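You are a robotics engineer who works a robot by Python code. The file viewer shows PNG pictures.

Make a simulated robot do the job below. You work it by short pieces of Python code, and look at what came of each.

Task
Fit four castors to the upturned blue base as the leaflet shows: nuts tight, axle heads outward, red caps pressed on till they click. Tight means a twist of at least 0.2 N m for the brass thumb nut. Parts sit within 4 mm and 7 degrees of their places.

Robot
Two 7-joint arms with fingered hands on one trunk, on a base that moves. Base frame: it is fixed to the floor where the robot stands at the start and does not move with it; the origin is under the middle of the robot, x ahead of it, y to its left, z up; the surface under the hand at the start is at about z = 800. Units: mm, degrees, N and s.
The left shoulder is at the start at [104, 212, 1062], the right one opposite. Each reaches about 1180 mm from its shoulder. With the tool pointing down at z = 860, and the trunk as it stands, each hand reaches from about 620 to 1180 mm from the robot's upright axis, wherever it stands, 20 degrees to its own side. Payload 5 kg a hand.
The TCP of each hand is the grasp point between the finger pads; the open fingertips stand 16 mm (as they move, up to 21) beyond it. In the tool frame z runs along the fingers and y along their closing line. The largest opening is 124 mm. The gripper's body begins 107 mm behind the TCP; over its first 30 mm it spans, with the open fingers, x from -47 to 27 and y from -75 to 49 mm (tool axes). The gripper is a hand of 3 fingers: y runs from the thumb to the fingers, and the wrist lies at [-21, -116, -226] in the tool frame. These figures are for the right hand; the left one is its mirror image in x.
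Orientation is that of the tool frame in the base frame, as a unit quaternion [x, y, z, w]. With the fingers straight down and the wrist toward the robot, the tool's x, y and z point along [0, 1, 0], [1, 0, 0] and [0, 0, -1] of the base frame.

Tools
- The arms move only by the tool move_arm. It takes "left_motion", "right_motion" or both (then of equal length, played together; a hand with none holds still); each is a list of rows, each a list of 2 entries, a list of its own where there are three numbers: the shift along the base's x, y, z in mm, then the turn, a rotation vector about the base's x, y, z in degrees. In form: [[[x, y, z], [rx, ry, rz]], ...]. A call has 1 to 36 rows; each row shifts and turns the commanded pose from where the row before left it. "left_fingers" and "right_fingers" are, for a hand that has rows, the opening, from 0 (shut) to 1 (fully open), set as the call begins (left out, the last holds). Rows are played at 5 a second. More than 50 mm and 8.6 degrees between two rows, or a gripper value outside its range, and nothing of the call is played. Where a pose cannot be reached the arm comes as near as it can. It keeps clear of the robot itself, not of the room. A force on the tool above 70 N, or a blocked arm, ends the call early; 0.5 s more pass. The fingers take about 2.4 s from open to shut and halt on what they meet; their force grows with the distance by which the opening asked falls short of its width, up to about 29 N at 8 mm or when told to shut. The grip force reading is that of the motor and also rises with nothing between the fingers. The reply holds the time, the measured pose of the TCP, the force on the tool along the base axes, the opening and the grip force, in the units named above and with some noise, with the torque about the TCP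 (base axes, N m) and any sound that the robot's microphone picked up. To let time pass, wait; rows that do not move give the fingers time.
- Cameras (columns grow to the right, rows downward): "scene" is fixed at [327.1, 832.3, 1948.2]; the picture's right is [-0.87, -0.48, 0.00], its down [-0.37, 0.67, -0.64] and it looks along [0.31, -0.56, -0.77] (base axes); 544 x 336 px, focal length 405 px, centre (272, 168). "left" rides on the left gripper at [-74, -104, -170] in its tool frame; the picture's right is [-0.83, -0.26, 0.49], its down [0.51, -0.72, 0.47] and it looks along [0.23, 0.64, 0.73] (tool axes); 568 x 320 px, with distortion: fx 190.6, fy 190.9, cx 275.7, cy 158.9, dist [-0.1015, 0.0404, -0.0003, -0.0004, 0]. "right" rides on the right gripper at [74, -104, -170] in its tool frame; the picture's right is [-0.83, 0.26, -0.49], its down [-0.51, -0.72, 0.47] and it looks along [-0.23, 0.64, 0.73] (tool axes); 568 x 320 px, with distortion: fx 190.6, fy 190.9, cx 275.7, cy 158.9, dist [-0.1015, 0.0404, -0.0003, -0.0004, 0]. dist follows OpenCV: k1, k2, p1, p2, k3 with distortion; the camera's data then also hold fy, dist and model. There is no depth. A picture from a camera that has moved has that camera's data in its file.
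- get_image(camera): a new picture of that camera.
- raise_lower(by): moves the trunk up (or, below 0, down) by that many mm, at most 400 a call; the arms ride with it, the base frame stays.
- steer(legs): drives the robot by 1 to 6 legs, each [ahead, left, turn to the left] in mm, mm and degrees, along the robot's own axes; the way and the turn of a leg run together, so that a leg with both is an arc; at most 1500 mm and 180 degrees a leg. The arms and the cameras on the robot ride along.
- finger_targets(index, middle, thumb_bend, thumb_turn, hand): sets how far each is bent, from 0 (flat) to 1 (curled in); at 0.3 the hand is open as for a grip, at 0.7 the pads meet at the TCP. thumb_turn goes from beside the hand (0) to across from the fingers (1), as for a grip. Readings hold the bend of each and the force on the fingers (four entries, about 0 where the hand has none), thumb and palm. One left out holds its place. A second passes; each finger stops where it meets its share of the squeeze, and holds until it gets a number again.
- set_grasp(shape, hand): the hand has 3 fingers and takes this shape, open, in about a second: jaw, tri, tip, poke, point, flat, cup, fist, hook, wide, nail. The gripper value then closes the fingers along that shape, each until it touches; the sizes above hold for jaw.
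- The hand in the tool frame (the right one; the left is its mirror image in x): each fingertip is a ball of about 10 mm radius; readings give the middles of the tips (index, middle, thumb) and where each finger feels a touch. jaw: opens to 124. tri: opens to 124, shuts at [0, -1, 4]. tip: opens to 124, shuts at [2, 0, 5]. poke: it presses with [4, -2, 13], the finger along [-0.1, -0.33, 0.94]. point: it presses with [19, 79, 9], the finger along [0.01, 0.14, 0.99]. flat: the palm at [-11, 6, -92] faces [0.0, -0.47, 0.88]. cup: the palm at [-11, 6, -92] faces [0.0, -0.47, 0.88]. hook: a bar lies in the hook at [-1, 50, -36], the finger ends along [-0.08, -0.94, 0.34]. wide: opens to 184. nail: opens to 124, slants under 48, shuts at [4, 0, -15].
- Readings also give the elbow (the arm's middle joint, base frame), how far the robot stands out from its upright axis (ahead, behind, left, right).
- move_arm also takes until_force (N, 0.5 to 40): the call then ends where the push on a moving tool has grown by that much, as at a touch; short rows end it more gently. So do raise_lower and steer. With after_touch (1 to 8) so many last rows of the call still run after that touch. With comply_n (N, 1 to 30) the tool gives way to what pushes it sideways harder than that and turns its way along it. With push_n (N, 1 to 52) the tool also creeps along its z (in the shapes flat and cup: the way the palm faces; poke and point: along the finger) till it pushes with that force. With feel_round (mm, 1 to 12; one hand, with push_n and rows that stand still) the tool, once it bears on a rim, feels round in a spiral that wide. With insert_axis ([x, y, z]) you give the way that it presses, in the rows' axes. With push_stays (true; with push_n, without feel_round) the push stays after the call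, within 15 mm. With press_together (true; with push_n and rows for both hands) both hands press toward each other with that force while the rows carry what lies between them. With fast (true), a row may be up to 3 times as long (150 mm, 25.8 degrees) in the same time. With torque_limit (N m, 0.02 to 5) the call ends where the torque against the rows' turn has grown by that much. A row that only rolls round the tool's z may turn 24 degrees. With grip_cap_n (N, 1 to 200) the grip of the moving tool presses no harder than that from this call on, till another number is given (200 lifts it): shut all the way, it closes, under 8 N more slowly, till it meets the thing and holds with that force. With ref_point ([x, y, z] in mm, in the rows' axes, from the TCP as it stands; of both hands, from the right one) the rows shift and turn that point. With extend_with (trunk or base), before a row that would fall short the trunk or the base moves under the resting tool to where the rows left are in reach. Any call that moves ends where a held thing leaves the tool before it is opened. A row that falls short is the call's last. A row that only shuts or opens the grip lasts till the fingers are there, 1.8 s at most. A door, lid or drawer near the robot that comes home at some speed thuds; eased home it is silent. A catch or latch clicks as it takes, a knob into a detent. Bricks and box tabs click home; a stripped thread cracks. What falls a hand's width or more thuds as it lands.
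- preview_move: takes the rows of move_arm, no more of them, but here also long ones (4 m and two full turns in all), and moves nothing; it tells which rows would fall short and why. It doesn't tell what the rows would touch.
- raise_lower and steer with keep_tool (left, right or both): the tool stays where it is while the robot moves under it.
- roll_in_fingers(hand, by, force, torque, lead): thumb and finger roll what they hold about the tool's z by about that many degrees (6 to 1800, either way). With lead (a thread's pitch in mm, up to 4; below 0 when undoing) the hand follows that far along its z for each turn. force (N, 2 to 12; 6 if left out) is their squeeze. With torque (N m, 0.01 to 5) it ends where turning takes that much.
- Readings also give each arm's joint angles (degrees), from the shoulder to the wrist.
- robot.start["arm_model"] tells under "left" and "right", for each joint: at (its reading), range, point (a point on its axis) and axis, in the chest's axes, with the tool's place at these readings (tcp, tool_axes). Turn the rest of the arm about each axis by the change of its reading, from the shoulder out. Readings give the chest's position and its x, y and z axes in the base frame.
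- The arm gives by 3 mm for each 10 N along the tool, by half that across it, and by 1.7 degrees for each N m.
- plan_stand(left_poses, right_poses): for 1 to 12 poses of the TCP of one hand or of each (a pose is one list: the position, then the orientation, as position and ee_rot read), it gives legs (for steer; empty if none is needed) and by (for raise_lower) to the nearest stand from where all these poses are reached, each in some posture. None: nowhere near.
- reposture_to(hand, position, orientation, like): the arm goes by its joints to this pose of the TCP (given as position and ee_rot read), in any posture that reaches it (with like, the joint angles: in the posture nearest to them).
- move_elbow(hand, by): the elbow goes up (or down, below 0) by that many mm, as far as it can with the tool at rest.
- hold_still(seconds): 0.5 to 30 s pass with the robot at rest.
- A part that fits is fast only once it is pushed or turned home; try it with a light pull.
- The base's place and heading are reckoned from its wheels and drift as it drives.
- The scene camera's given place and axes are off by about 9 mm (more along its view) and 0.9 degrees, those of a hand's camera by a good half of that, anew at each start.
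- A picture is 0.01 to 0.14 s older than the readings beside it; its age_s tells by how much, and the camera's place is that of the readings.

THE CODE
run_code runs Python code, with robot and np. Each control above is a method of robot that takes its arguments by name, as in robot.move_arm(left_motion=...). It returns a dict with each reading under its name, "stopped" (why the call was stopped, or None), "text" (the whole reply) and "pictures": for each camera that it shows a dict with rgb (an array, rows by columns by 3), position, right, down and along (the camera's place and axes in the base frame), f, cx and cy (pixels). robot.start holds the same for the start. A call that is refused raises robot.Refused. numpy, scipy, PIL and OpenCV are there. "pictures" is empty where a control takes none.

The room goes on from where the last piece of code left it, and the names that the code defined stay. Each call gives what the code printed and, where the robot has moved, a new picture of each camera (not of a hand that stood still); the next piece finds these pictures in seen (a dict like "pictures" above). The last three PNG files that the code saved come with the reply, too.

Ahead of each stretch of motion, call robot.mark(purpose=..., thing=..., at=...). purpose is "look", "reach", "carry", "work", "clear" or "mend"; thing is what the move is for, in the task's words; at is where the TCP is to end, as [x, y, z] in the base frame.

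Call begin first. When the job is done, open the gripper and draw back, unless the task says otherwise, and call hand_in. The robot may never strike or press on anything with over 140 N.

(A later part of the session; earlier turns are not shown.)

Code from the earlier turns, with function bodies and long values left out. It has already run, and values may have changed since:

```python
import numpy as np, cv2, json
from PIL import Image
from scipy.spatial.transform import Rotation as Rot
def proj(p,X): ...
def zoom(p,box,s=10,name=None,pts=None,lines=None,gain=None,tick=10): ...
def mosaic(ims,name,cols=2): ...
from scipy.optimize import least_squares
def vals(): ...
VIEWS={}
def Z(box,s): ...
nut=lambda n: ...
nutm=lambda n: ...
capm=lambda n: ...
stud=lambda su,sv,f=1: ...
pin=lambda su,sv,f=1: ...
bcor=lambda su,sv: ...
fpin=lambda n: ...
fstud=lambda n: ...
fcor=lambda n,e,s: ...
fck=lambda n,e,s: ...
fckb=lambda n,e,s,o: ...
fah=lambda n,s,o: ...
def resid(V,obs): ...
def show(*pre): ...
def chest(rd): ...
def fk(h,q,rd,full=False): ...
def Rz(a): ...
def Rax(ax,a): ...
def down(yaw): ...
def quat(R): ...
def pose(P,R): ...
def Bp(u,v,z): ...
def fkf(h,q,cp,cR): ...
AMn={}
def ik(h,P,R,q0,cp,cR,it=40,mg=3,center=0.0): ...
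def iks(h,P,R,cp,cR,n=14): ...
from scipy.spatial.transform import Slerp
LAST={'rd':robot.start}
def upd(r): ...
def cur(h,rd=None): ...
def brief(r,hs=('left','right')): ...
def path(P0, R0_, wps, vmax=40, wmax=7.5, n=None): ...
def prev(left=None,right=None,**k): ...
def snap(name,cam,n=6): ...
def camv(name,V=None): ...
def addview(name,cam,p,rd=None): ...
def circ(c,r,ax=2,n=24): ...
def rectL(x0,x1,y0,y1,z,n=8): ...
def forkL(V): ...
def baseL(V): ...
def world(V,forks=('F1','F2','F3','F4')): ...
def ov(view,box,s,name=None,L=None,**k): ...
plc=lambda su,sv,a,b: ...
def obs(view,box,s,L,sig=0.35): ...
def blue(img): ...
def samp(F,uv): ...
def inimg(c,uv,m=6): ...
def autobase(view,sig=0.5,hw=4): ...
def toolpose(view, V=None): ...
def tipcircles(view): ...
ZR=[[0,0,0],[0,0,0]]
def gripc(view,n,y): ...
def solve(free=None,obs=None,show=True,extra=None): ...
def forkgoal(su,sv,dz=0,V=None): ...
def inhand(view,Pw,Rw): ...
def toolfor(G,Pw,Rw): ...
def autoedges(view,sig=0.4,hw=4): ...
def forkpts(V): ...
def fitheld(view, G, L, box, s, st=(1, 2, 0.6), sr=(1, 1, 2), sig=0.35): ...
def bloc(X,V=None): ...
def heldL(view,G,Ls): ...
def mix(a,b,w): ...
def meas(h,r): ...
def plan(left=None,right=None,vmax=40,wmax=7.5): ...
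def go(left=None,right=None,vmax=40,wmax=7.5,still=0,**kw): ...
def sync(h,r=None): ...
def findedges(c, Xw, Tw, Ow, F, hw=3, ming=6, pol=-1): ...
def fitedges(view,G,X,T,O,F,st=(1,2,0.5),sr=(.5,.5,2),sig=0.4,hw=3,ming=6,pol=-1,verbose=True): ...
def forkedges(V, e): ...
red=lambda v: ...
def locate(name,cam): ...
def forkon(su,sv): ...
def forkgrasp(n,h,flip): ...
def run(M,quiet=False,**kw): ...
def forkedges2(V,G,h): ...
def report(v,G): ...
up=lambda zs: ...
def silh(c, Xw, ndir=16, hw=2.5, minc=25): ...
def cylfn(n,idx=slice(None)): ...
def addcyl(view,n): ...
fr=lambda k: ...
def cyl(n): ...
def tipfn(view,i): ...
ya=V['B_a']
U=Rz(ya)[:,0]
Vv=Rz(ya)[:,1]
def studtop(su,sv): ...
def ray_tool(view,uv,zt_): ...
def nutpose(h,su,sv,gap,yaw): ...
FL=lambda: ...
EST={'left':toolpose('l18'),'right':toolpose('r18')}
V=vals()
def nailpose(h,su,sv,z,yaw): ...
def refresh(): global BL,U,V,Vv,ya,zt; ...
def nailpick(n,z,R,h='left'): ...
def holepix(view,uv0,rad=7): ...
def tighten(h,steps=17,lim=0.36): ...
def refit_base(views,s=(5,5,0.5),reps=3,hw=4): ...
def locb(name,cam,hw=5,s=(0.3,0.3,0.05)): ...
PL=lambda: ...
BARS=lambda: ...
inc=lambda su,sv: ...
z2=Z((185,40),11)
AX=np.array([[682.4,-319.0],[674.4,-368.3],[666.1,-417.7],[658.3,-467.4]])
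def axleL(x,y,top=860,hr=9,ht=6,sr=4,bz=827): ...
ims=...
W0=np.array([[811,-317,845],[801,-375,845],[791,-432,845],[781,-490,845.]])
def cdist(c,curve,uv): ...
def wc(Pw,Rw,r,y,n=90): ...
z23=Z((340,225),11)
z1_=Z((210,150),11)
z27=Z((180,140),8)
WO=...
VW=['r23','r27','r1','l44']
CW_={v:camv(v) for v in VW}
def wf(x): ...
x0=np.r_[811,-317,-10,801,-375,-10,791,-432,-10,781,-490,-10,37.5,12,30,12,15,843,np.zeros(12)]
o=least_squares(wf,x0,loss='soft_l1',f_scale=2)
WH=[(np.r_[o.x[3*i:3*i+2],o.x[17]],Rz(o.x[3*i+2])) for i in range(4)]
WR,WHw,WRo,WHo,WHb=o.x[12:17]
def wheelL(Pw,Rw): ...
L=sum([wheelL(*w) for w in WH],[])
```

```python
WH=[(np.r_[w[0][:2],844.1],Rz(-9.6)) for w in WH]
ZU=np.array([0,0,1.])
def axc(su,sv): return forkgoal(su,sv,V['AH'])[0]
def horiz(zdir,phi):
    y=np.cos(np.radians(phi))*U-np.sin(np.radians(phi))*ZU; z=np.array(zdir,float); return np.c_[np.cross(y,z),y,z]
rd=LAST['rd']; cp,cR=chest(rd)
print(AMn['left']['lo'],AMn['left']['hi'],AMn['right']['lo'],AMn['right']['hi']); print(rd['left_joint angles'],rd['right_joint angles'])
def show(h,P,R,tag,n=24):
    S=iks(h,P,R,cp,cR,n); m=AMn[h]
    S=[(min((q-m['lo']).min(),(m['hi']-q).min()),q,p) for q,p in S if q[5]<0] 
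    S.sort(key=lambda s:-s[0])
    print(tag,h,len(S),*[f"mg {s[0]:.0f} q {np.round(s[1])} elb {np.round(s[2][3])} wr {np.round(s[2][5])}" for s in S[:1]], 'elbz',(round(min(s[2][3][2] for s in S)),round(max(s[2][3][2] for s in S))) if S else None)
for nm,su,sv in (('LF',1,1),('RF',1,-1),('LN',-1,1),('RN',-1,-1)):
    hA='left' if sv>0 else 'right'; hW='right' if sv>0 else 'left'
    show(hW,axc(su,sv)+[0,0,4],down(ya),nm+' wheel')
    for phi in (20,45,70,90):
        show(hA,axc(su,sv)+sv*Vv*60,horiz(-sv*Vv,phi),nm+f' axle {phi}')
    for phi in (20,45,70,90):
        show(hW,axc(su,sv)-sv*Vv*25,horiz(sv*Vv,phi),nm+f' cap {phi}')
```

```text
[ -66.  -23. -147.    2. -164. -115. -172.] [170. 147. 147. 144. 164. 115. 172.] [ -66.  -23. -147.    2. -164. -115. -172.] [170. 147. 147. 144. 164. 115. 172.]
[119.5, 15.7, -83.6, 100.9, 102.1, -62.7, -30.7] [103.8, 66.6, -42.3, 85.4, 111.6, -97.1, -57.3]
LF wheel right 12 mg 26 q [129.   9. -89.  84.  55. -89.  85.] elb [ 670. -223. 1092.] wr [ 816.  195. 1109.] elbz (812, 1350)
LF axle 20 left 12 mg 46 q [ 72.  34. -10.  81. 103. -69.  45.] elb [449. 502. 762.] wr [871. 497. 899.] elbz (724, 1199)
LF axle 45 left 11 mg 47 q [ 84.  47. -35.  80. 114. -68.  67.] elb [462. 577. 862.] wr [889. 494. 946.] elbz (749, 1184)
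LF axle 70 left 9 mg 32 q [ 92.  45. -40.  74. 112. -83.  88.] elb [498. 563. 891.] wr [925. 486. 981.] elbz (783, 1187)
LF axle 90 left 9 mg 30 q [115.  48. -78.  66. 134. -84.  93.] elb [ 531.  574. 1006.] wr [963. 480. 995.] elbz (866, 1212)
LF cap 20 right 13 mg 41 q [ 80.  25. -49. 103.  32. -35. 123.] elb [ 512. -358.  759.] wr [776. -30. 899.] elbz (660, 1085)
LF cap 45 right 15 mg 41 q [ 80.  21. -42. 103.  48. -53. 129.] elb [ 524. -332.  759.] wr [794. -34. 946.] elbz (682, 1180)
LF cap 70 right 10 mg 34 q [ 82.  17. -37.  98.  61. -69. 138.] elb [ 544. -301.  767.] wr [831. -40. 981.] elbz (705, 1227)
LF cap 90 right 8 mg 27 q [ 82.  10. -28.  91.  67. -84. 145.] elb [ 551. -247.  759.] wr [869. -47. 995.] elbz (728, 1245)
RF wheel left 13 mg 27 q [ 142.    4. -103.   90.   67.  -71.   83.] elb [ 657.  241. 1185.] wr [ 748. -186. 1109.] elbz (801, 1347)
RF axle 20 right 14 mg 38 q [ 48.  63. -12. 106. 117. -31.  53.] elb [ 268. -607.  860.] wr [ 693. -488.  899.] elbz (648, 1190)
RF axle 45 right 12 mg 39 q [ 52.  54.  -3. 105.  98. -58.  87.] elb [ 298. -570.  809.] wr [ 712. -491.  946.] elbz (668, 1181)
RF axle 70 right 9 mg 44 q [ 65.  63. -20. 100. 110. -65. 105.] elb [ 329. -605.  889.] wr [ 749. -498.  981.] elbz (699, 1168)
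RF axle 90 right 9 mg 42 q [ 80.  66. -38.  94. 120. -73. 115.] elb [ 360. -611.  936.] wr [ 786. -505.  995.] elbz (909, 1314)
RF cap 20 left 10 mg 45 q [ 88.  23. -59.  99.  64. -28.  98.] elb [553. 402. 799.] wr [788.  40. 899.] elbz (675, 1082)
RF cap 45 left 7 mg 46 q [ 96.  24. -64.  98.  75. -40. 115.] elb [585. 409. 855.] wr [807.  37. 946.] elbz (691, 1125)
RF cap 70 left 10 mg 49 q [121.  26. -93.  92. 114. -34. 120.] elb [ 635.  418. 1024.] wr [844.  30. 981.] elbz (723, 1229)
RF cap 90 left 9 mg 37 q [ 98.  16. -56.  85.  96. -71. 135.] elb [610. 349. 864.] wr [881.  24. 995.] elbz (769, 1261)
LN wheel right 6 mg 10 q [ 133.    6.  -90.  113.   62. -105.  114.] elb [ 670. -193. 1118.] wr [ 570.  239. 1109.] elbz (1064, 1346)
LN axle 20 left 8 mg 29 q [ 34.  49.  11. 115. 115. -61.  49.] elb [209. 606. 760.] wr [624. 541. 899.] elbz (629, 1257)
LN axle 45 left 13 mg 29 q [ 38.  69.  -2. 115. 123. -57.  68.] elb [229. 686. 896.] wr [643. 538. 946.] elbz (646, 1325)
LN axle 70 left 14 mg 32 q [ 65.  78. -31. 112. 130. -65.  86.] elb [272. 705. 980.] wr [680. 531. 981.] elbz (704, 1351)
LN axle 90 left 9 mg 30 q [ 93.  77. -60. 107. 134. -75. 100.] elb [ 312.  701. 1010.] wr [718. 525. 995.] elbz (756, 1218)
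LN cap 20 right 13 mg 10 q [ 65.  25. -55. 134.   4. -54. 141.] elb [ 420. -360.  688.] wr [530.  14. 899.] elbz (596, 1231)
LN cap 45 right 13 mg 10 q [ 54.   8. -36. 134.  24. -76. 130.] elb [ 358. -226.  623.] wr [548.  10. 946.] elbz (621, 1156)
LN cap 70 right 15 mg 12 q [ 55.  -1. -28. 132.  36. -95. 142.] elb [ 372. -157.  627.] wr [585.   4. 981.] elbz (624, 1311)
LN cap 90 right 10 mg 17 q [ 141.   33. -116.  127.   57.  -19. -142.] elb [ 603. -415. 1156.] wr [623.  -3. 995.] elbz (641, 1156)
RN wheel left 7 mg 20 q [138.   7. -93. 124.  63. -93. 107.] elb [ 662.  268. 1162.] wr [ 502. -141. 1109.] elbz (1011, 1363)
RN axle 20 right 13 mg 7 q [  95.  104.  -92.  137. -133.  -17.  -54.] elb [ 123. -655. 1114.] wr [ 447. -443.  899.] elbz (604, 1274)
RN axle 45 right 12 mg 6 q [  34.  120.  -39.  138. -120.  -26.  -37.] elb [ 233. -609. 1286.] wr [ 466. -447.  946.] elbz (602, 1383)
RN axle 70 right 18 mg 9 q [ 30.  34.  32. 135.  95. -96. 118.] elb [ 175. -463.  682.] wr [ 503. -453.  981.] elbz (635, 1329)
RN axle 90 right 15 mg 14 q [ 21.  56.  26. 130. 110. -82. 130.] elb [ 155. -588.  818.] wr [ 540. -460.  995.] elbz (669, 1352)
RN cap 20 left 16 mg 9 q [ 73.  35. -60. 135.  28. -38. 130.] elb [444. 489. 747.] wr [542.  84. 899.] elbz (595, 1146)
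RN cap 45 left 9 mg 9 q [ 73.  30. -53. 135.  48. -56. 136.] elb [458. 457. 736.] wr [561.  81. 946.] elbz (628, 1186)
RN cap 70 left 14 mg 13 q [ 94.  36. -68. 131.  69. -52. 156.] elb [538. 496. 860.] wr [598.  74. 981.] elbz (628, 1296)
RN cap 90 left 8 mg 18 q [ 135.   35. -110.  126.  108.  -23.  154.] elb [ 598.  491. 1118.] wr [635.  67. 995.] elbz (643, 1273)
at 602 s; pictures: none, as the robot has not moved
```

```python
def axpick(i,h,yaw,dz=0,c=None):
    R=down(yaw); c=np.array([3.75 if h=='left' else -3.75,1.5,4.5]) if c is None else np.array(c)
    return np.r_[AX[i],857+dz]-R@c,R
P0,R0l=EST['left']; print(P0)
Ph,Rh=axpick(0,'left',ya-60,48)
W=[(P0+[0,0,35],R0l),(P0+[0,-8,78],R0l),((P0+Ph)/2*[1,1,0]+[0,-10,922],down(ya-78)),(Ph,Rh)]
M=plan(left=W,vmax=30)
print(robot.preview_move(**M)['text'])
robot.mark(purpose='reach',thing='axle',at=axpick(0,'left',ya-60)[0].tolist())
r=run({'left_motion':[ZR]*3+M['left_motion']},left_fingers=0.31,grip_cap_n=200)
r=upd(robot.set_grasp(shape='jaw',hand='left')); brief(r,['left'])
snap('l51','left')
L=sum([axleL(*a,sr=5) for a in AX],[])
ov('l51',(170,110,350,290),6,'a.png',L=L)
```

```text
[ 672.95 -197.8   828.47]
every row is in reach
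left fingertips at the last pose, as now bent (base frame): [[678.0, -337.0, 924.0], [690.0, -312.0, 981.0], [666.0, -299.0, 926.0]]
left aim [ 678.36 -318.86  909.5 ] off [ 1.44 -2.14 -0.1 ] cam off [ 2.48 -1.25 -0.81] ang [ 0.06 -0.2  -0.6 ]
t 606.4 stopped: None
  left P [679.8, -321.0, 909.4] F [1.1, -0.9, 0.4] M [0.03, 0.0, 0.01] w 39.1 grip 0.1 ff [0.0, 0.0, 0.0, 0.1, 0.0, 0.1] 
     q [134.0, 4.0, -89.1, 99.4, 79.6, -57.0, 29.7] elb [667.7, 239.7, 1129.3] tips [[-4.9, 28.7, -13.4], [13.1, -3.7, -56.9], [-2.8, -30.0, -16.3]]
  >> left joints allow a turn about the tool's z of: [140.0, -140.0]
t 607.3 stopped: None
  left P [679.0, -319.4, 908.8] F [0.3, -0.3, -0.5] M [0.0, 0.02, 0.02] w 115.6 grip 0.0 ff [0.0, 0.0, 0.1, 0.0, 0.1, 0.0] 
     q [134.0, 4.0, -89.1, 99.6, 79.5, -57.0, 29.8] elb [666.4, 239.6, 1128.9] tips [[-8.4, 71.0, 4.9], [16.4, 67.8, 4.7], [-0.8, -71.2, 3.3]]
at 608 s; pictures: scene, left, a.png
```

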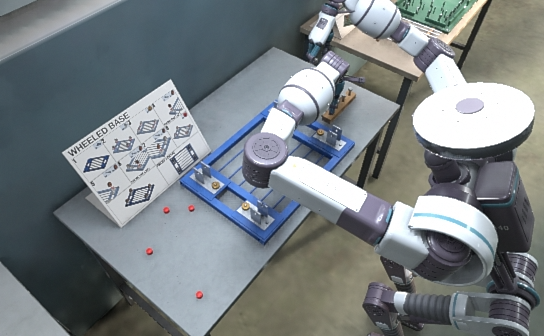

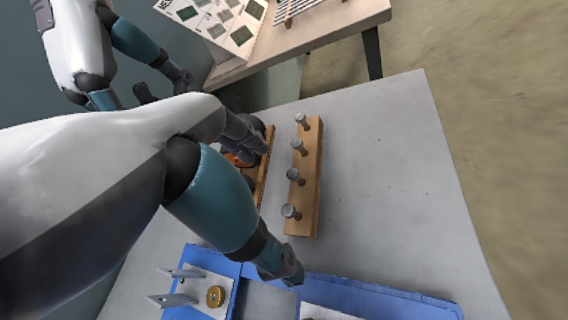

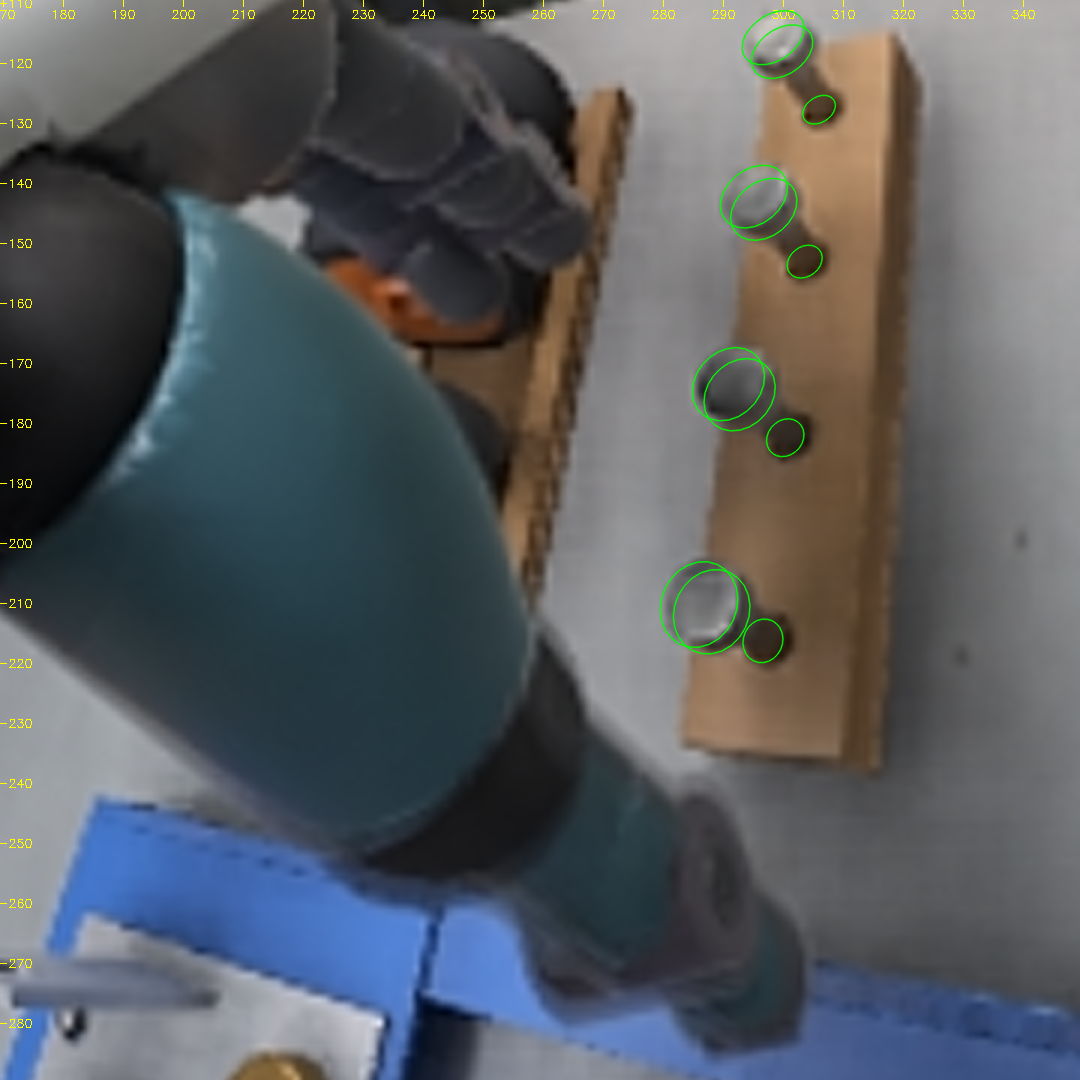

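```python
EST['left']=mix(EST['left'],toolpose('l51'),0.5)
Pg,Rg=axpick(0,'left',ya-60,c=(4,1.5,4.3))
P0,R0l=EST['left']
rows=path(P0,R0l,[(Pg+[0,0,19],Rg)],n=9)+up([-7,-7,-5])+[ZR]
r=run({'left_motion':rows},left_fingers=0.2)
snap('l52','left')
ov('l52',(235,150,325,240),10,'a.png',L=sum([axleL(*a,sr=5) for a in AX],[])+tipcircles('l52'))
P,R=toolpose('l52'); print(R.T@(np.r_[AX[0],857]-P))
```

```text
left aim [ 678.13 -318.94  861.3 ] off [1.27 0.14 1.9 ] cam off [ 1.   -0.4   0.58] ang [-0.08 -0.15 -0.11]
t 612.7 stopped: None
  left P [679.4, -318.8, 863.2] F [-1.3, 0.1, -0.1] M [0.01, 0.01, 0.02] w 22.2 grip 0.1 ff [0.1, 0.0, 0.0, 0.1, 0.0, 0.1] 
     q [131.2, 4.0, -91.9, 100.4, 75.2, -55.0, 32.0] elb [671.7, 238.4, 1104.4] tips [[-8.3, 22.0, 5.2], [15.3, 21.6, 5.0], [0.4, -24.1, 3.8]]
  >> left joints allow a turn about the tool's z of: [110.0, -140.0]
[3.19 0.77 4.89]
at 613 s; pictures: scene, left, a.png
```

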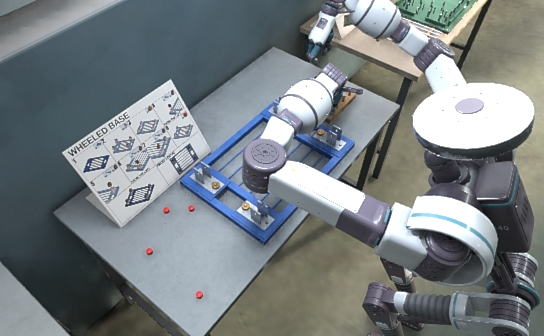

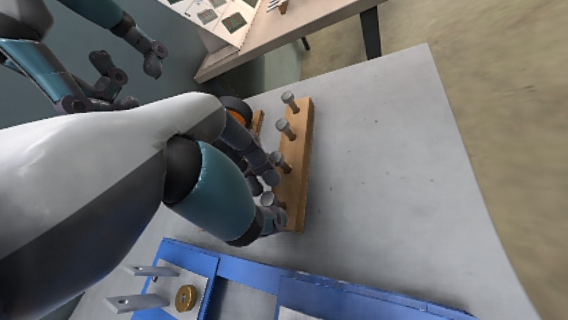

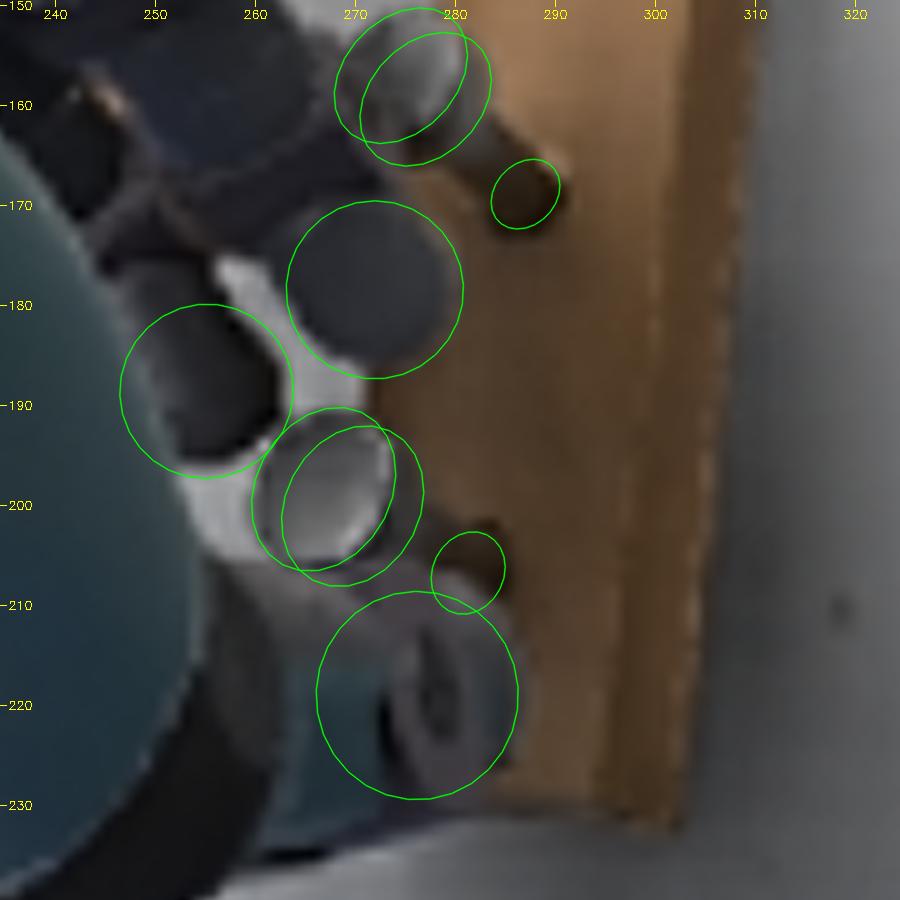

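```python
r=run({'left_motion':[ZR]*5},left_fingers=0,grip_cap_n=14)
print(r['text'])
snap('l53','left')
ov('l53',(235,150,325,240),10,'a.png',L=sum([axleL(*a,sr=5) for a in AX],[])+tipcircles('l53'))
P,R=toolpose('l53'); print(R.T@(np.r_[AX[0],857]-P))
```

```text
left aim [ 678.38 -319.04  861.45] off [1.12 0.24 1.25] cam off [ 0.77 -0.26  0.13] ang [-0.05 -0.12 -0.08]
t 614.3 stopped: None
  left P [679.5, -318.8, 862.7] F [0.5, -0.5, -0.3] M [0.0, 0.03, 0.05] w 7.7 grip 10.2 ff [5.8, 5.3, 0.0, 0.0, 8.0, 0.0] 
     q [131.2, 4.0, -91.9, 100.4, 75.2, -55.0, 32.0] elb [671.7, 238.4, 1104.4] tips [[-8.9, 11.5, 4.0], [15.9, 13.9, 5.0], [-0.2, -14.8, 2.7]]
  >> left joints allow a turn about the tool's z of: [110.0, -140.0]
time: 614.3
left_position: [679.5, -318.8, 862.7]
left_ee_rot: [0.985, 0.171, 0.001, -0.001]
left_ft_force: [0.5, -0.5, -0.3]
left_mean force: [0.01, 0.1, 0.12]
left_moment: [0.0, 0.03, 0.05]
left_gripper_width: 7.7
left_finger_force: 10.2
left_shape: jaw
left_bend: [0.69, 0.67, 0.67, 1.0]
left_finger forces: [5.8, 5.3, 0.0, 0.0, 8.0, 0.0]
left_fingertips: [[-8.9, 11.5, 4.0], [15.9, 13.9, 5.0], [-0.2, -14.8, 2.7]]
left_touch: [[-2.5, 8.6, 5.6], [11.0, 9.2, 5.2], [2.1, -5.7, 3.9]]
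left_joint angles: [131.2, 4.0, -91.9, 100.4, 75.2, -55.0, 32.0]
left_elbow: [671.7, 238.4, 1104.4]
right_position: [801.6, -441.5, 966.4]
right_ee_rot: [0.092, 0.996, -0.002, 0.001]
right_ft_force: [-0.2, -0.1, 0.3]
right_mean force: [-0.24, -0.25, 0.16]
right_moment: [0.02, -0.02, 0.01]
right_gripper_width: 40.1
right_finger_force: 0.1
right_shape: nail
right_bend: [0.69, 0.93, 0.5, 1.0]
right_finger forces: [0.1, 0.0, 0.0, 0.1, 0.0, 0.0]
right_fingertips: [[4.0, 29.3, -15.0], [-13.0, -4.0, -57.7], [2.9, -31.0, -16.9]]
right_joint angles: [104.0, 66.5, -42.3, 85.4, 111.7, -97.3, -57.2]
right_elbow: [400.1, -610.9, 1012.3]
left joints allow a turn about the tool's z of: [110.0, -140.0]
trunk travel left (down, up): [-259.0, 305.0]
robot x, y, heading: [89.9, 27.8, 0.0]
stands out: [769.0, 299.0, 291.0, 740.0]
chest position: [176.2, 30.5, 1081.6]
chest axes: [[0.7985, 0.0017, -0.602], [-0.0021, 1.0, 0.0], [0.602, 0.0013, 0.7985]]
[3.16 0.81 4.58]
at 614 s; pictures: scene, left, a.png
```

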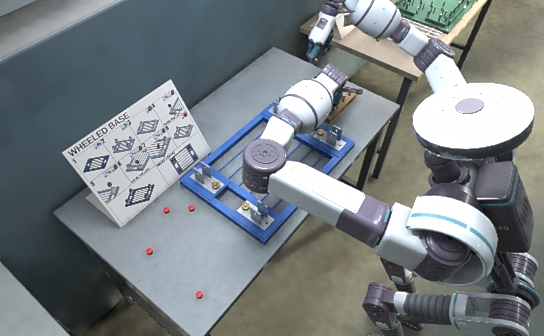

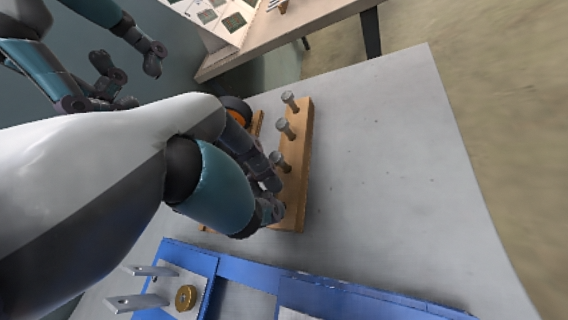

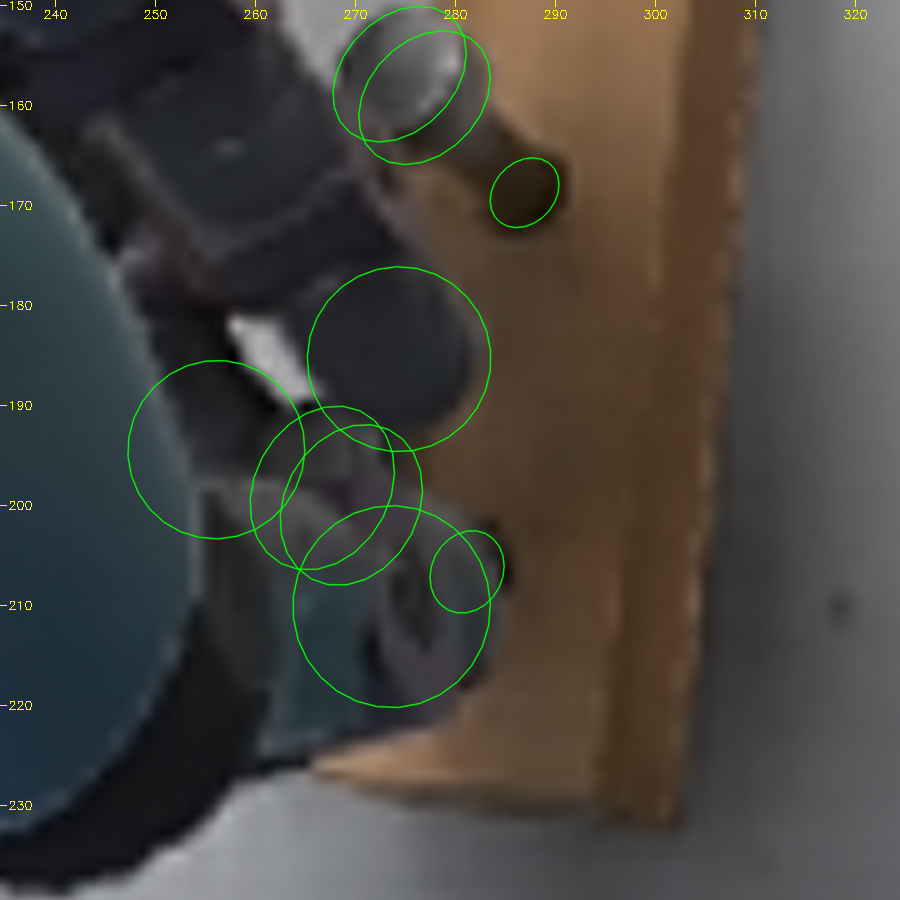

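```python
robot.mark(purpose='carry',thing='axle',at=(axc(1,1)+Vv*90).tolist())
r=run({'left_motion':up([3,7,10,12,12,8])},left_fingers=0,grip_cap_n=22)
snap('l54','left'); snap('r28','right'); snap('s28','scene')
print(r['left_touch'])
def heldax(view,h,G,Ls=53):
    P,R=toolpose(view) if VIEWS[view]['cam']==h else EST[h]
    c,d=G; c=P+R@c; d=R@d; return axL(c,d,Ls)
def circ3(c,d,r,n=36):
    a=np.cross(d,[0.3,0.5,0.8]); a/=np.linalg.norm(a); b=np.cross(d,a); t=np.linspace(0,2*np.pi,n+1)[:,None]; return c+r*(np.cos(t)*a+np.sin(t)*b)
def axL(c,d,Ls=53,sr=5): return [circ3(c-3*d,d,9),circ3(c+3*d,d,9),circ3(c+Ls*d,d,sr),np.array([c,c+Ls*d])]
GA={'left':(np.array([4.5,2.9,4.6]),np.array([0,0,1.]))}
L=heldax('l54','left',GA['left'])
u=proj(camv('r28'),L[0][0]); u2=proj(camv('s28'),L[0][0]); print(u,u2)
mosaic([ov('l54',(250,175,320,245),11,L=L),ov('r28',(u[0]-35,u[1]-20,u[0]+35,u[1]+50),11,L=L)],'a.png')
mosaic([ov('l54',(250,175,320,245),11,L=[],gain=1),ov('r28',(u[0]-35,u[1]-20,u[0]+35,u[1]+50),11,L=[],gain=1)],'b.png')
```

```text
left aim [ 678.57 -319.11  913.48] off [-3.07  0.41  0.92] cam off [-2.68  0.92  1.03] ang [ 0.02 -0.09 -0.03]
t 616.0 stopped: None
  left P [675.5, -318.7, 914.4] F [0.0, -0.1, -1.1] M [0.0, -0.03, 0.01] w 6.8 grip 15.2 ff [9.3, 8.2, 0.1, 0.1, 12.0, 0.0] 
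     q [134.0, 4.1, -89.0, 100.0, 79.3, -57.4, 30.7] elb [664.8, 241.6, 1134.6] tips [[-8.2, 12.1, 4.9], [15.9, 13.9, 5.0], [-0.2, -14.8, 2.7]]
  >> left joints allow a turn about the tool's z of: [140.0, -140.0]
[[-3.1, 7.6, 5.2], [11.0, 8.5, 5.3], [2.2, -6.9, 3.5]]
[203.36 114.95] [330.93  95.76]
at 616 s; pictures: scene, left, a.png, b.png
```

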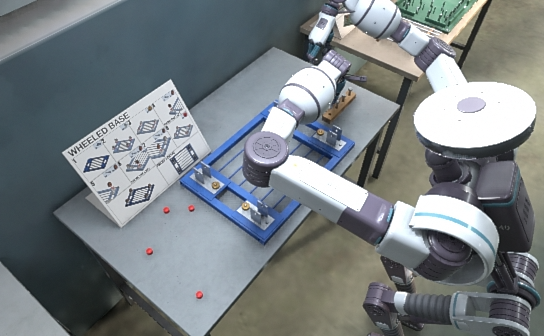

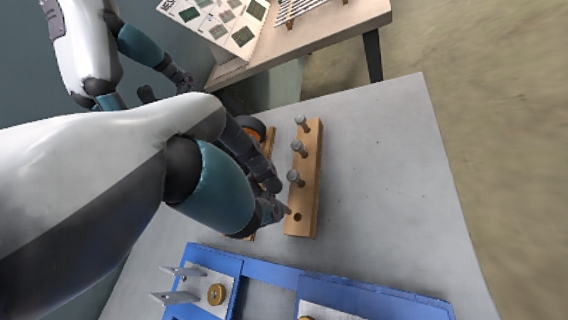

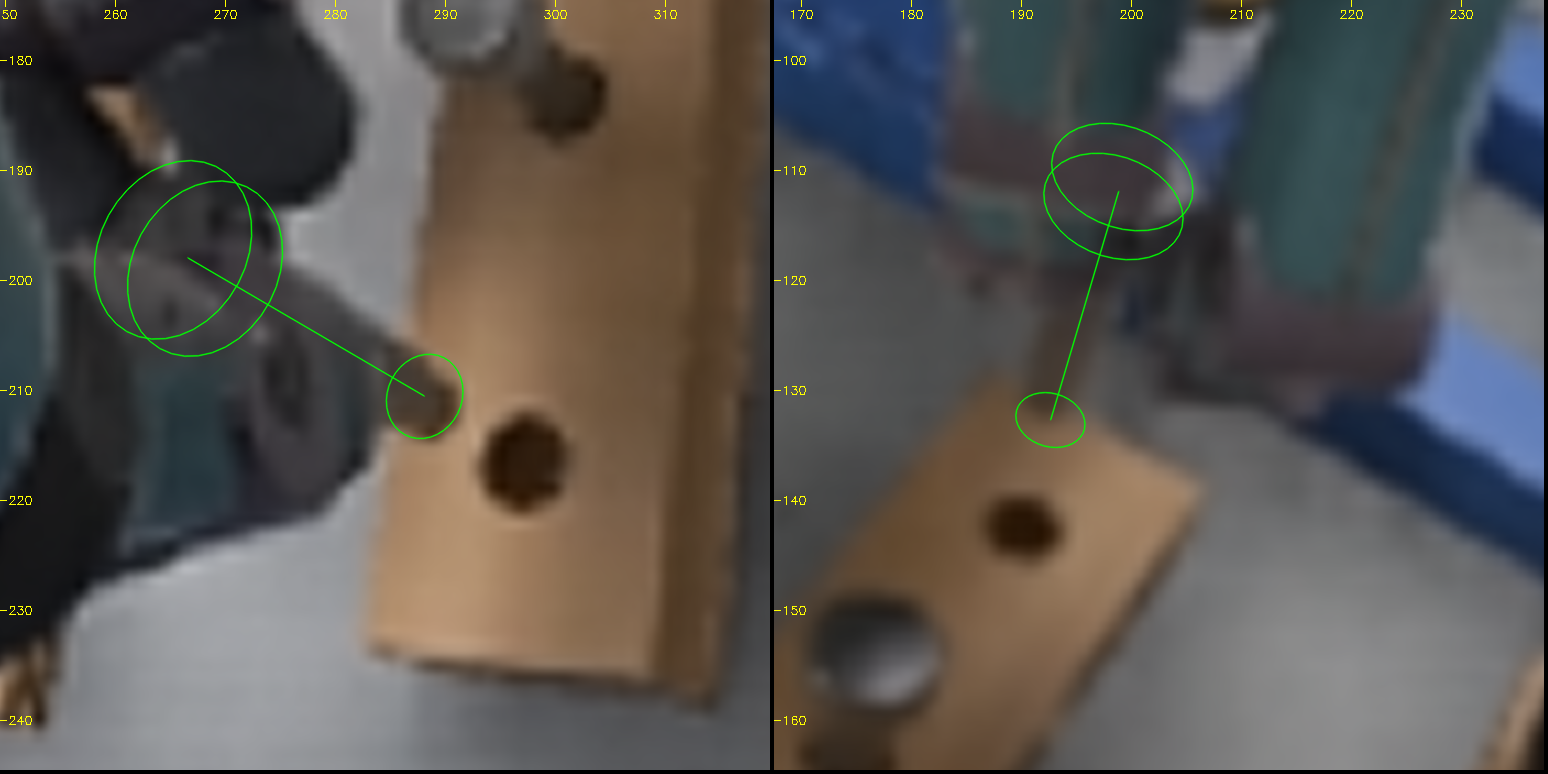

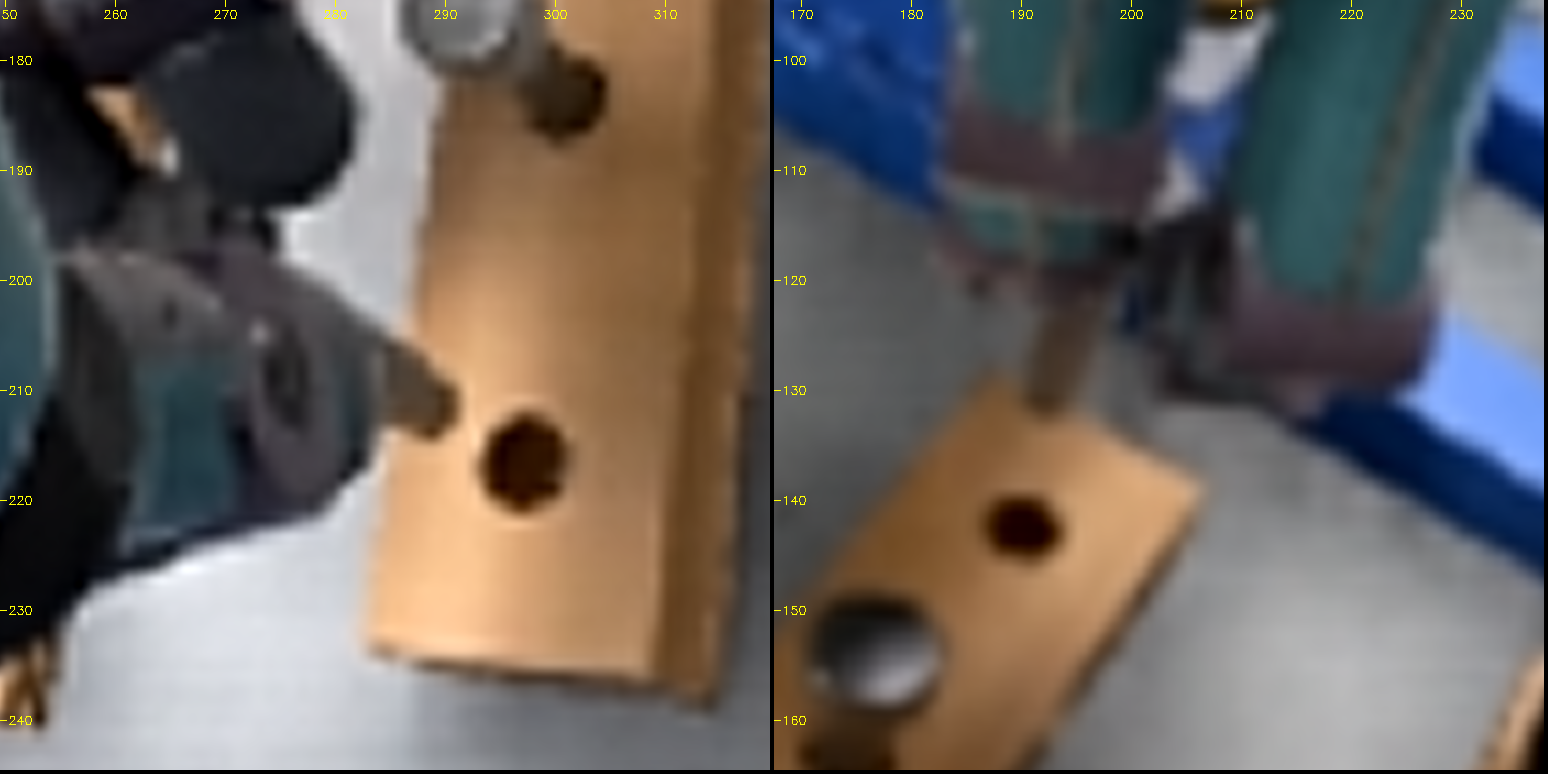

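```python
def sim(h,rows,q=None,every=3,pr=True):
    rd=LAST['rd']; cp,cR=chest(rd); q=np.array(rd[h+'_joint angles']) if q is None else q; P,R=EST[h]; out=[]
    for i,(a,b) in enumerate(rows):
        P=P+a; R=Rot.from_rotvec(np.radians(b)).as_matrix()@R
        q,e,pts=ik(h,P,R,q,cp,cR); out.append((P,R,q,pts))
        if pr and (i%every==0 or i==len(rows)-1): print(i,np.round(P),'q',np.round(q),'e',round(e,1),'elb',np.round(pts[3]),'wr',np.round(pts[5]),'tip',np.round(P+R@[0,0,58]))
    return out
def axpose(su,sv,gap,phi,c,Ls=53):
    # tool pose with the axle tip 'gap' mm before the outer cheek face
    R=horiz(-sv*Vv,phi); return axc(su,sv)+sv*Vv*(V['CO']+gap+Ls)-R@c,R
def between(Ra,Rb,t): return Slerp([0,1],Rot.from_matrix([Ra,Rb]))(t).as_matrix()
GA['left']=(np.array([4.3,2.0,4.6]),np.array([0,0,1.]))
Pe,Re=axpose(1,1,18,55,GA['left'][0]); P0,R0l=EST['left']
WL=[(P0+[12,30,48],between(R0l,Re,0.04)),(np.array([790,-30,995.]),between(R0l,Re,0.42)),(Pe+[-25,-35,85],between(R0l,Re,0.85)),(Pe+[0,5,25],between(R0l,Re,0.98)),(Pe,Re)]
rowsL=path(P0,R0l,WL,vmax=42)
o=sim('left',rowsL,every=2)
def whpick(i,h,dz=0,R=None,c=None):
    R=down(-9.6) if R is None else R; c=np.array([3.5 if h=='left' else -3.5,0,4.0]) if c is None else np.array(c)
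    return WH[i][0]+[0,0,dz]-R@c,R
rowsR=path(*EST['right'],[whpick(1,'right',75)])
o=sim('right',rowsR)
print(len(rowsL),len(rowsR))
rowsR2=[ZR]*(len(rowsL)-len(rowsR))+rowsR
print(robot.preview_move(left_motion=rowsL,right_motion=rowsR2)['text'])
```

```text
0 [ 682. -309.  934.] q [135.   5. -87. 100.  82. -58.  31.] e 0.5 elb [ 666.  252. 1140.] wr [ 665. -191. 1159.] tip [ 680. -310.  876.]
2 [ 700. -263.  970.] q [134.  12. -84. 101.  88. -60.  33.] e 0.7 elb [ 662.  305. 1139.] wr [ 697. -134. 1190.] tip [ 692. -267.  913.]
4 [ 726. -192.  984.] q [132.  21. -81. 103.  94. -60.  37.] e 0.0 elb [ 648.  380. 1117.] wr [ 740.  -47. 1192.] tip [ 709. -203.  930.]
6 [ 757. -112.  992.] q [129.  30. -79. 103. 101. -60.  39.] e 0.0 elb [ 620.  453. 1093.] wr [ 781.   51. 1186.] tip [ 732. -130.  943.]
8 [788. -35. 995.] q [125.  38. -76. 101. 109. -61.  41.] e 0.0 elb [ 587.  512. 1071.] wr [ 818.  147. 1171.] tip [759. -60. 952.]
10 [822.  42. 994.] q [122.  45. -74.  97. 116. -63.  43.] e 0.0 elb [ 553.  555. 1054.] wr [ 850.  241. 1150.] tip [791.   8. 958.]
12 [860. 122. 989.] q [120.  50. -73.  91. 123. -65.  44.] e 0.0 elb [ 524.  584. 1041.] wr [ 881.  335. 1126.] tip [829.  81. 962.]
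14 [897. 195. 981.] q [118.  53. -73.  83. 129. -68.  48.] e 0.0 elb [ 505.  601. 1033.] wr [ 904.  420. 1099.] tip [869. 147. 962.]
16 [927. 251. 969.] q [116.  54. -73.  77. 133. -69.  53.] e 0.9 elb [ 494.  610. 1025.] wr [ 916.  485. 1070.] tip [905. 198. 959.]
18 [951. 290. 925.] q [113.  55. -74.  72. 137. -67.  59.] e 0.0 elb [ 485.  614. 1008.] wr [ 919.  527. 1013.] tip [937. 234. 922.]
20 [953. 288. 883.] q [109.  56. -75.  73. 138. -63.  62.] e 0.2 elb [478. 617. 991.] wr [911. 525. 966.] tip [943. 231. 883.]
0 [ 800. -438.  964.] q [103.  68. -42.  87. 111. -94. -54.] e 0.4 elb [ 391. -615. 1013.] wr [ 793. -556. 1189.] tip [ 800. -438.  906.]
3 [ 799. -424.  954.] q [100.  73. -43.  96. 106. -81. -34.] e 0.0 elb [ 350. -632. 1021.] wr [ 752. -532. 1179.] tip [ 799. -424.  896.]
6 [ 799. -410.  944.] q [ 98.  77. -45. 105.  94. -72.  -9.] e 0.0 elb [ 321. -643. 1032.] wr [ 715. -493. 1169.] tip [ 799. -410.  886.]
9 [ 798. -396.  934.] q [ 98.  78. -47. 113.  78. -72.  20.] e 0.0 elb [ 316. -645. 1034.] wr [ 690. -443. 1159.] tip [ 798. -396.  876.]
12 [ 797. -383.  924.] q [ 99.  75. -48. 118.  64. -80.  46.] e 0.0 elb [ 334. -638. 1026.] wr [ 680. -391. 1150.] tip [ 797. -383.  866.]
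13 [ 797. -381.  923.] q [100.  75. -49. 119.  63. -82.  49.] e 0.4 elb [ 338. -637. 1024.] wr [ 679. -383. 1149.] tip [ 797. -381.  865.]
21 14
every row is in reach
left fingertips at the last pose, as now bent (base frame): [[965.0, 281.0, 879.0], [947.0, 284.0, 863.0], [944.0, 287.0, 895.0]]
right fingertips at the last pose, as now bent (base frame): [[828.0, -383.0, 938.0], [792.0, -394.0, 980.0], [768.0, -374.0, 940.0]]
at 616 s; pictures: scene
```

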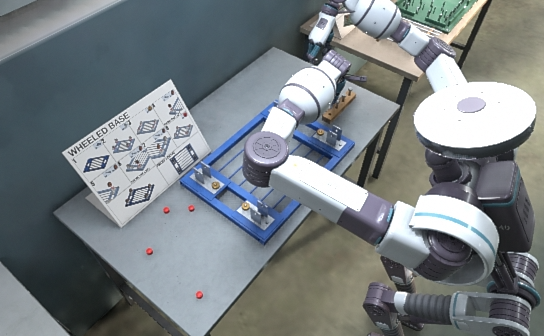

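```python
robot.mark(purpose='carry',thing='axle',at=Pe.tolist())
r=run({'left_motion':rowsL,'right_motion':rowsR2})
robot.mark(purpose='reach',thing='wheel',at=whpick(1,'right')[0].tolist())
r=upd(robot.set_grasp(shape='jaw',hand='right')); brief(r); print(r['left_touch'])
snap('l55','left'); snap('r29','right'); snap('s29','scene')
f=forkon(1,1); LF_=[f(l,vals()) for l in forkL(V)]
ov('l55',(230,150,370,290),8,'a.png',L=LF_+heldax('l55','left',GA['left']))
ov('r29',(190,130,350,290),6,'b.png',L=sum([wheelL(*w) for w in WH],[]))
```

```text
left aim [953.32 288.04 883.3 ] off [-2.12 -0.24  0.7 ] cam off [-0.83  0.93  0.43] ang [-0.44 -0.02  0.22]
right aim [ 797.2  -381.05  923.1 ] off [ 2.3  -2.45  0.5 ] cam off [ 3.13 -2.03  1.95] ang [-0.29 -0.13 -0.39]
t 620.5 stopped: None
  left P [951.2, 287.8, 884.0] F [0.8, 1.0, -1.5] M [0.01, -0.01, 0.01] w 7.9 grip 22.1 ff [12.1, 14.8, 0.0, 0.0, 19.4, 0.1] 
     q [109.2, 56.2, -73.8, 74.4, 138.0, -62.9, 63.1] elb [477.8, 621.7, 986.0] tips [[-9.5, 10.7, 4.3], [14.3, 13.7, 4.8], [0.2, -13.0, 3.5]]
  right P [799.5, -383.5, 923.6] F [-1.1, 0.6, -0.2] M [-0.01, 0.04, -0.03] w 40.1 grip 0.1 ff [0.0, 0.1, 0.0, 0.1, 0.0, 0.0] 
     q [99.5, 74.3, -47.0, 118.4, 62.7, -83.4, 48.6] elb [343.1, -634.8, 1014.4] tips [[4.0, 29.3, -15.0], [-13.0, -4.0, -57.7], [2.9, -31.0, -16.9]]
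  >> left joints allow a turn about the tool's z of: [140.0, -70.0]
  >> right joints allow a turn about the tool's z of: [130.0, -210.0]
t 621.4 stopped: None
  left P [951.1, 289.5, 885.0] F [0.1, -0.5, -0.8] M [0.01, -0.02, 0.0] w 7.9 grip 22.4 ff [12.1, 14.9, 0.0, 0.1, 19.5, 0.1] 
     q [109.3, 56.2, -73.9, 74.5, 137.9, -62.9, 63.1] elb [477.8, 621.7, 986.0] tips [[-9.5, 10.7, 4.3], [14.3, 13.7, 4.8], [0.2, -13.0, 3.5]]
  right P [799.4, -383.5, 923.5] F [-1.0, -0.3, 0.9] M [-0.01, 0.0, 0.01] w 115.1 grip 0.1 ff [0.1, 0.1, 0.0, 0.0, 0.0, 0.1] 
     q [99.5, 74.3, -47.0, 118.3, 62.7, -83.4, 48.4] elb [341.6, -629.8, 1014.8] tips [[7.6, 64.1, 6.8], [-16.0, 69.4, 4.5], [1.3, -71.0, 2.9]]
[[-2.8, 5.4, 3.6], [11.1, 10.1, 3.5], [1.6, -6.0, 3.4]]
at 623 s; pictures: scene, right, left, a.png, b.png
```

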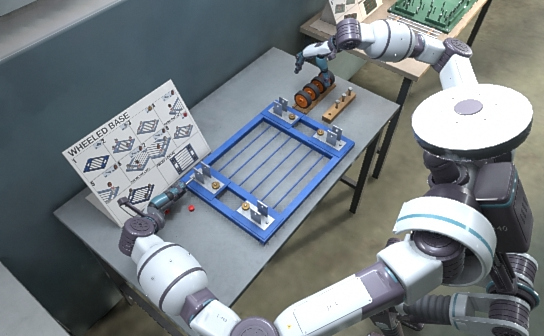

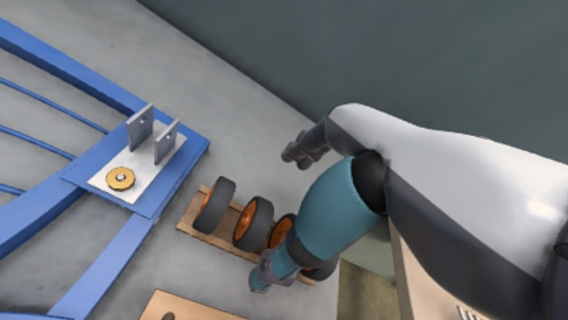

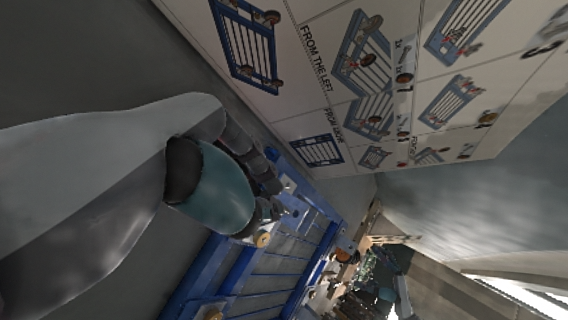

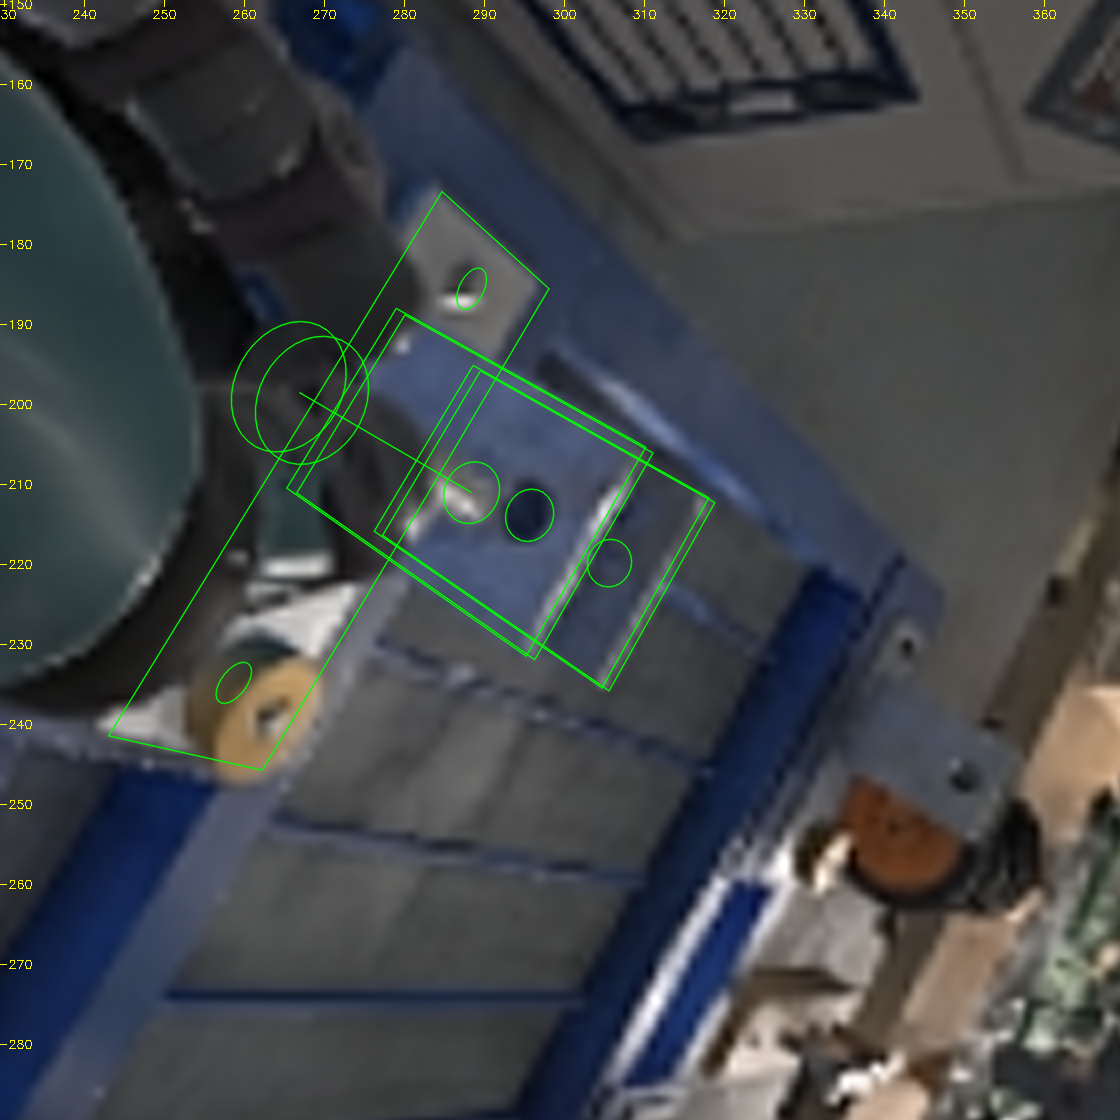

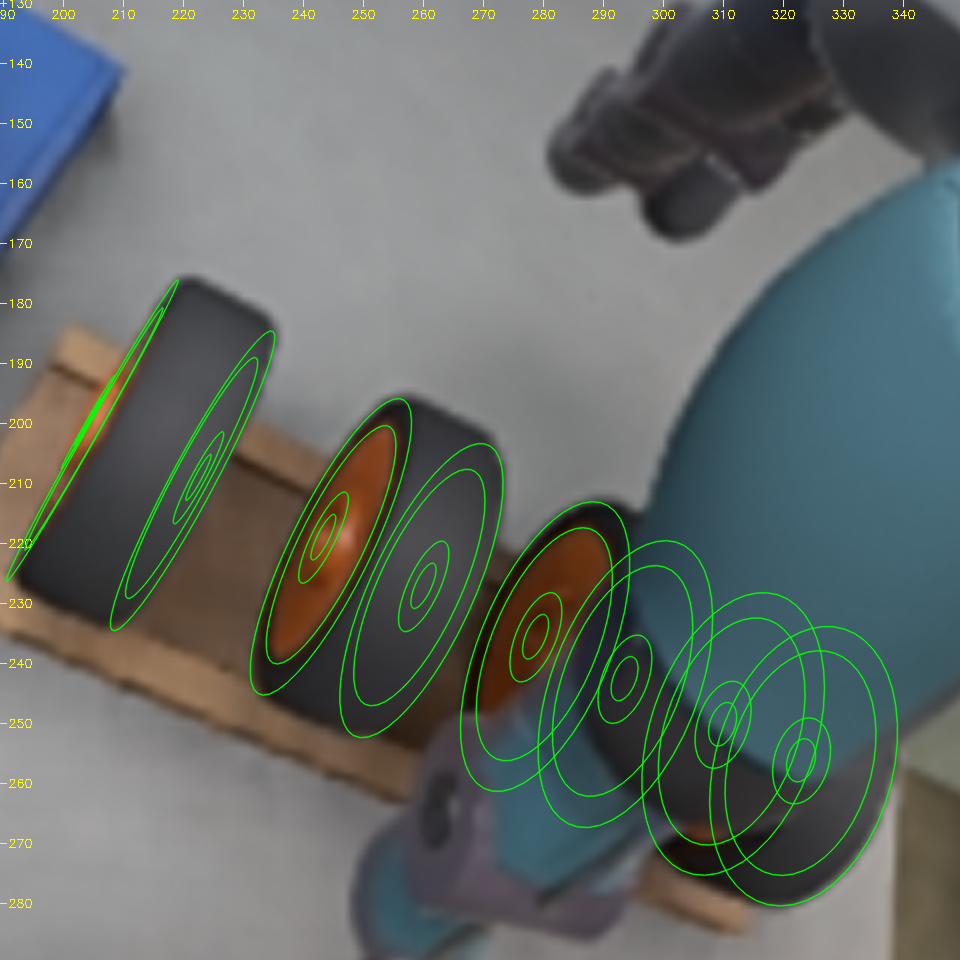

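```python
c=camv('l55')
im=zoom(c,(180,0,568,200),4,None,gain=1,tick=0)
im=np.rot90(im,1); Image.fromarray(np.ascontiguousarray((255*(im/255.)**0.7).astype(np.uint8))).save('a.png')
mosaic([ov('l55',(265,185,325,245),14,L=[],gain=1),ov('l55',(265,185,325,245),14,L=heldax('l55','left',GA['left'])+[LF_[5],LF_[8]],gain=1)],'b.png')
```

```text
at 623 s; pictures: a.png, b.png
```

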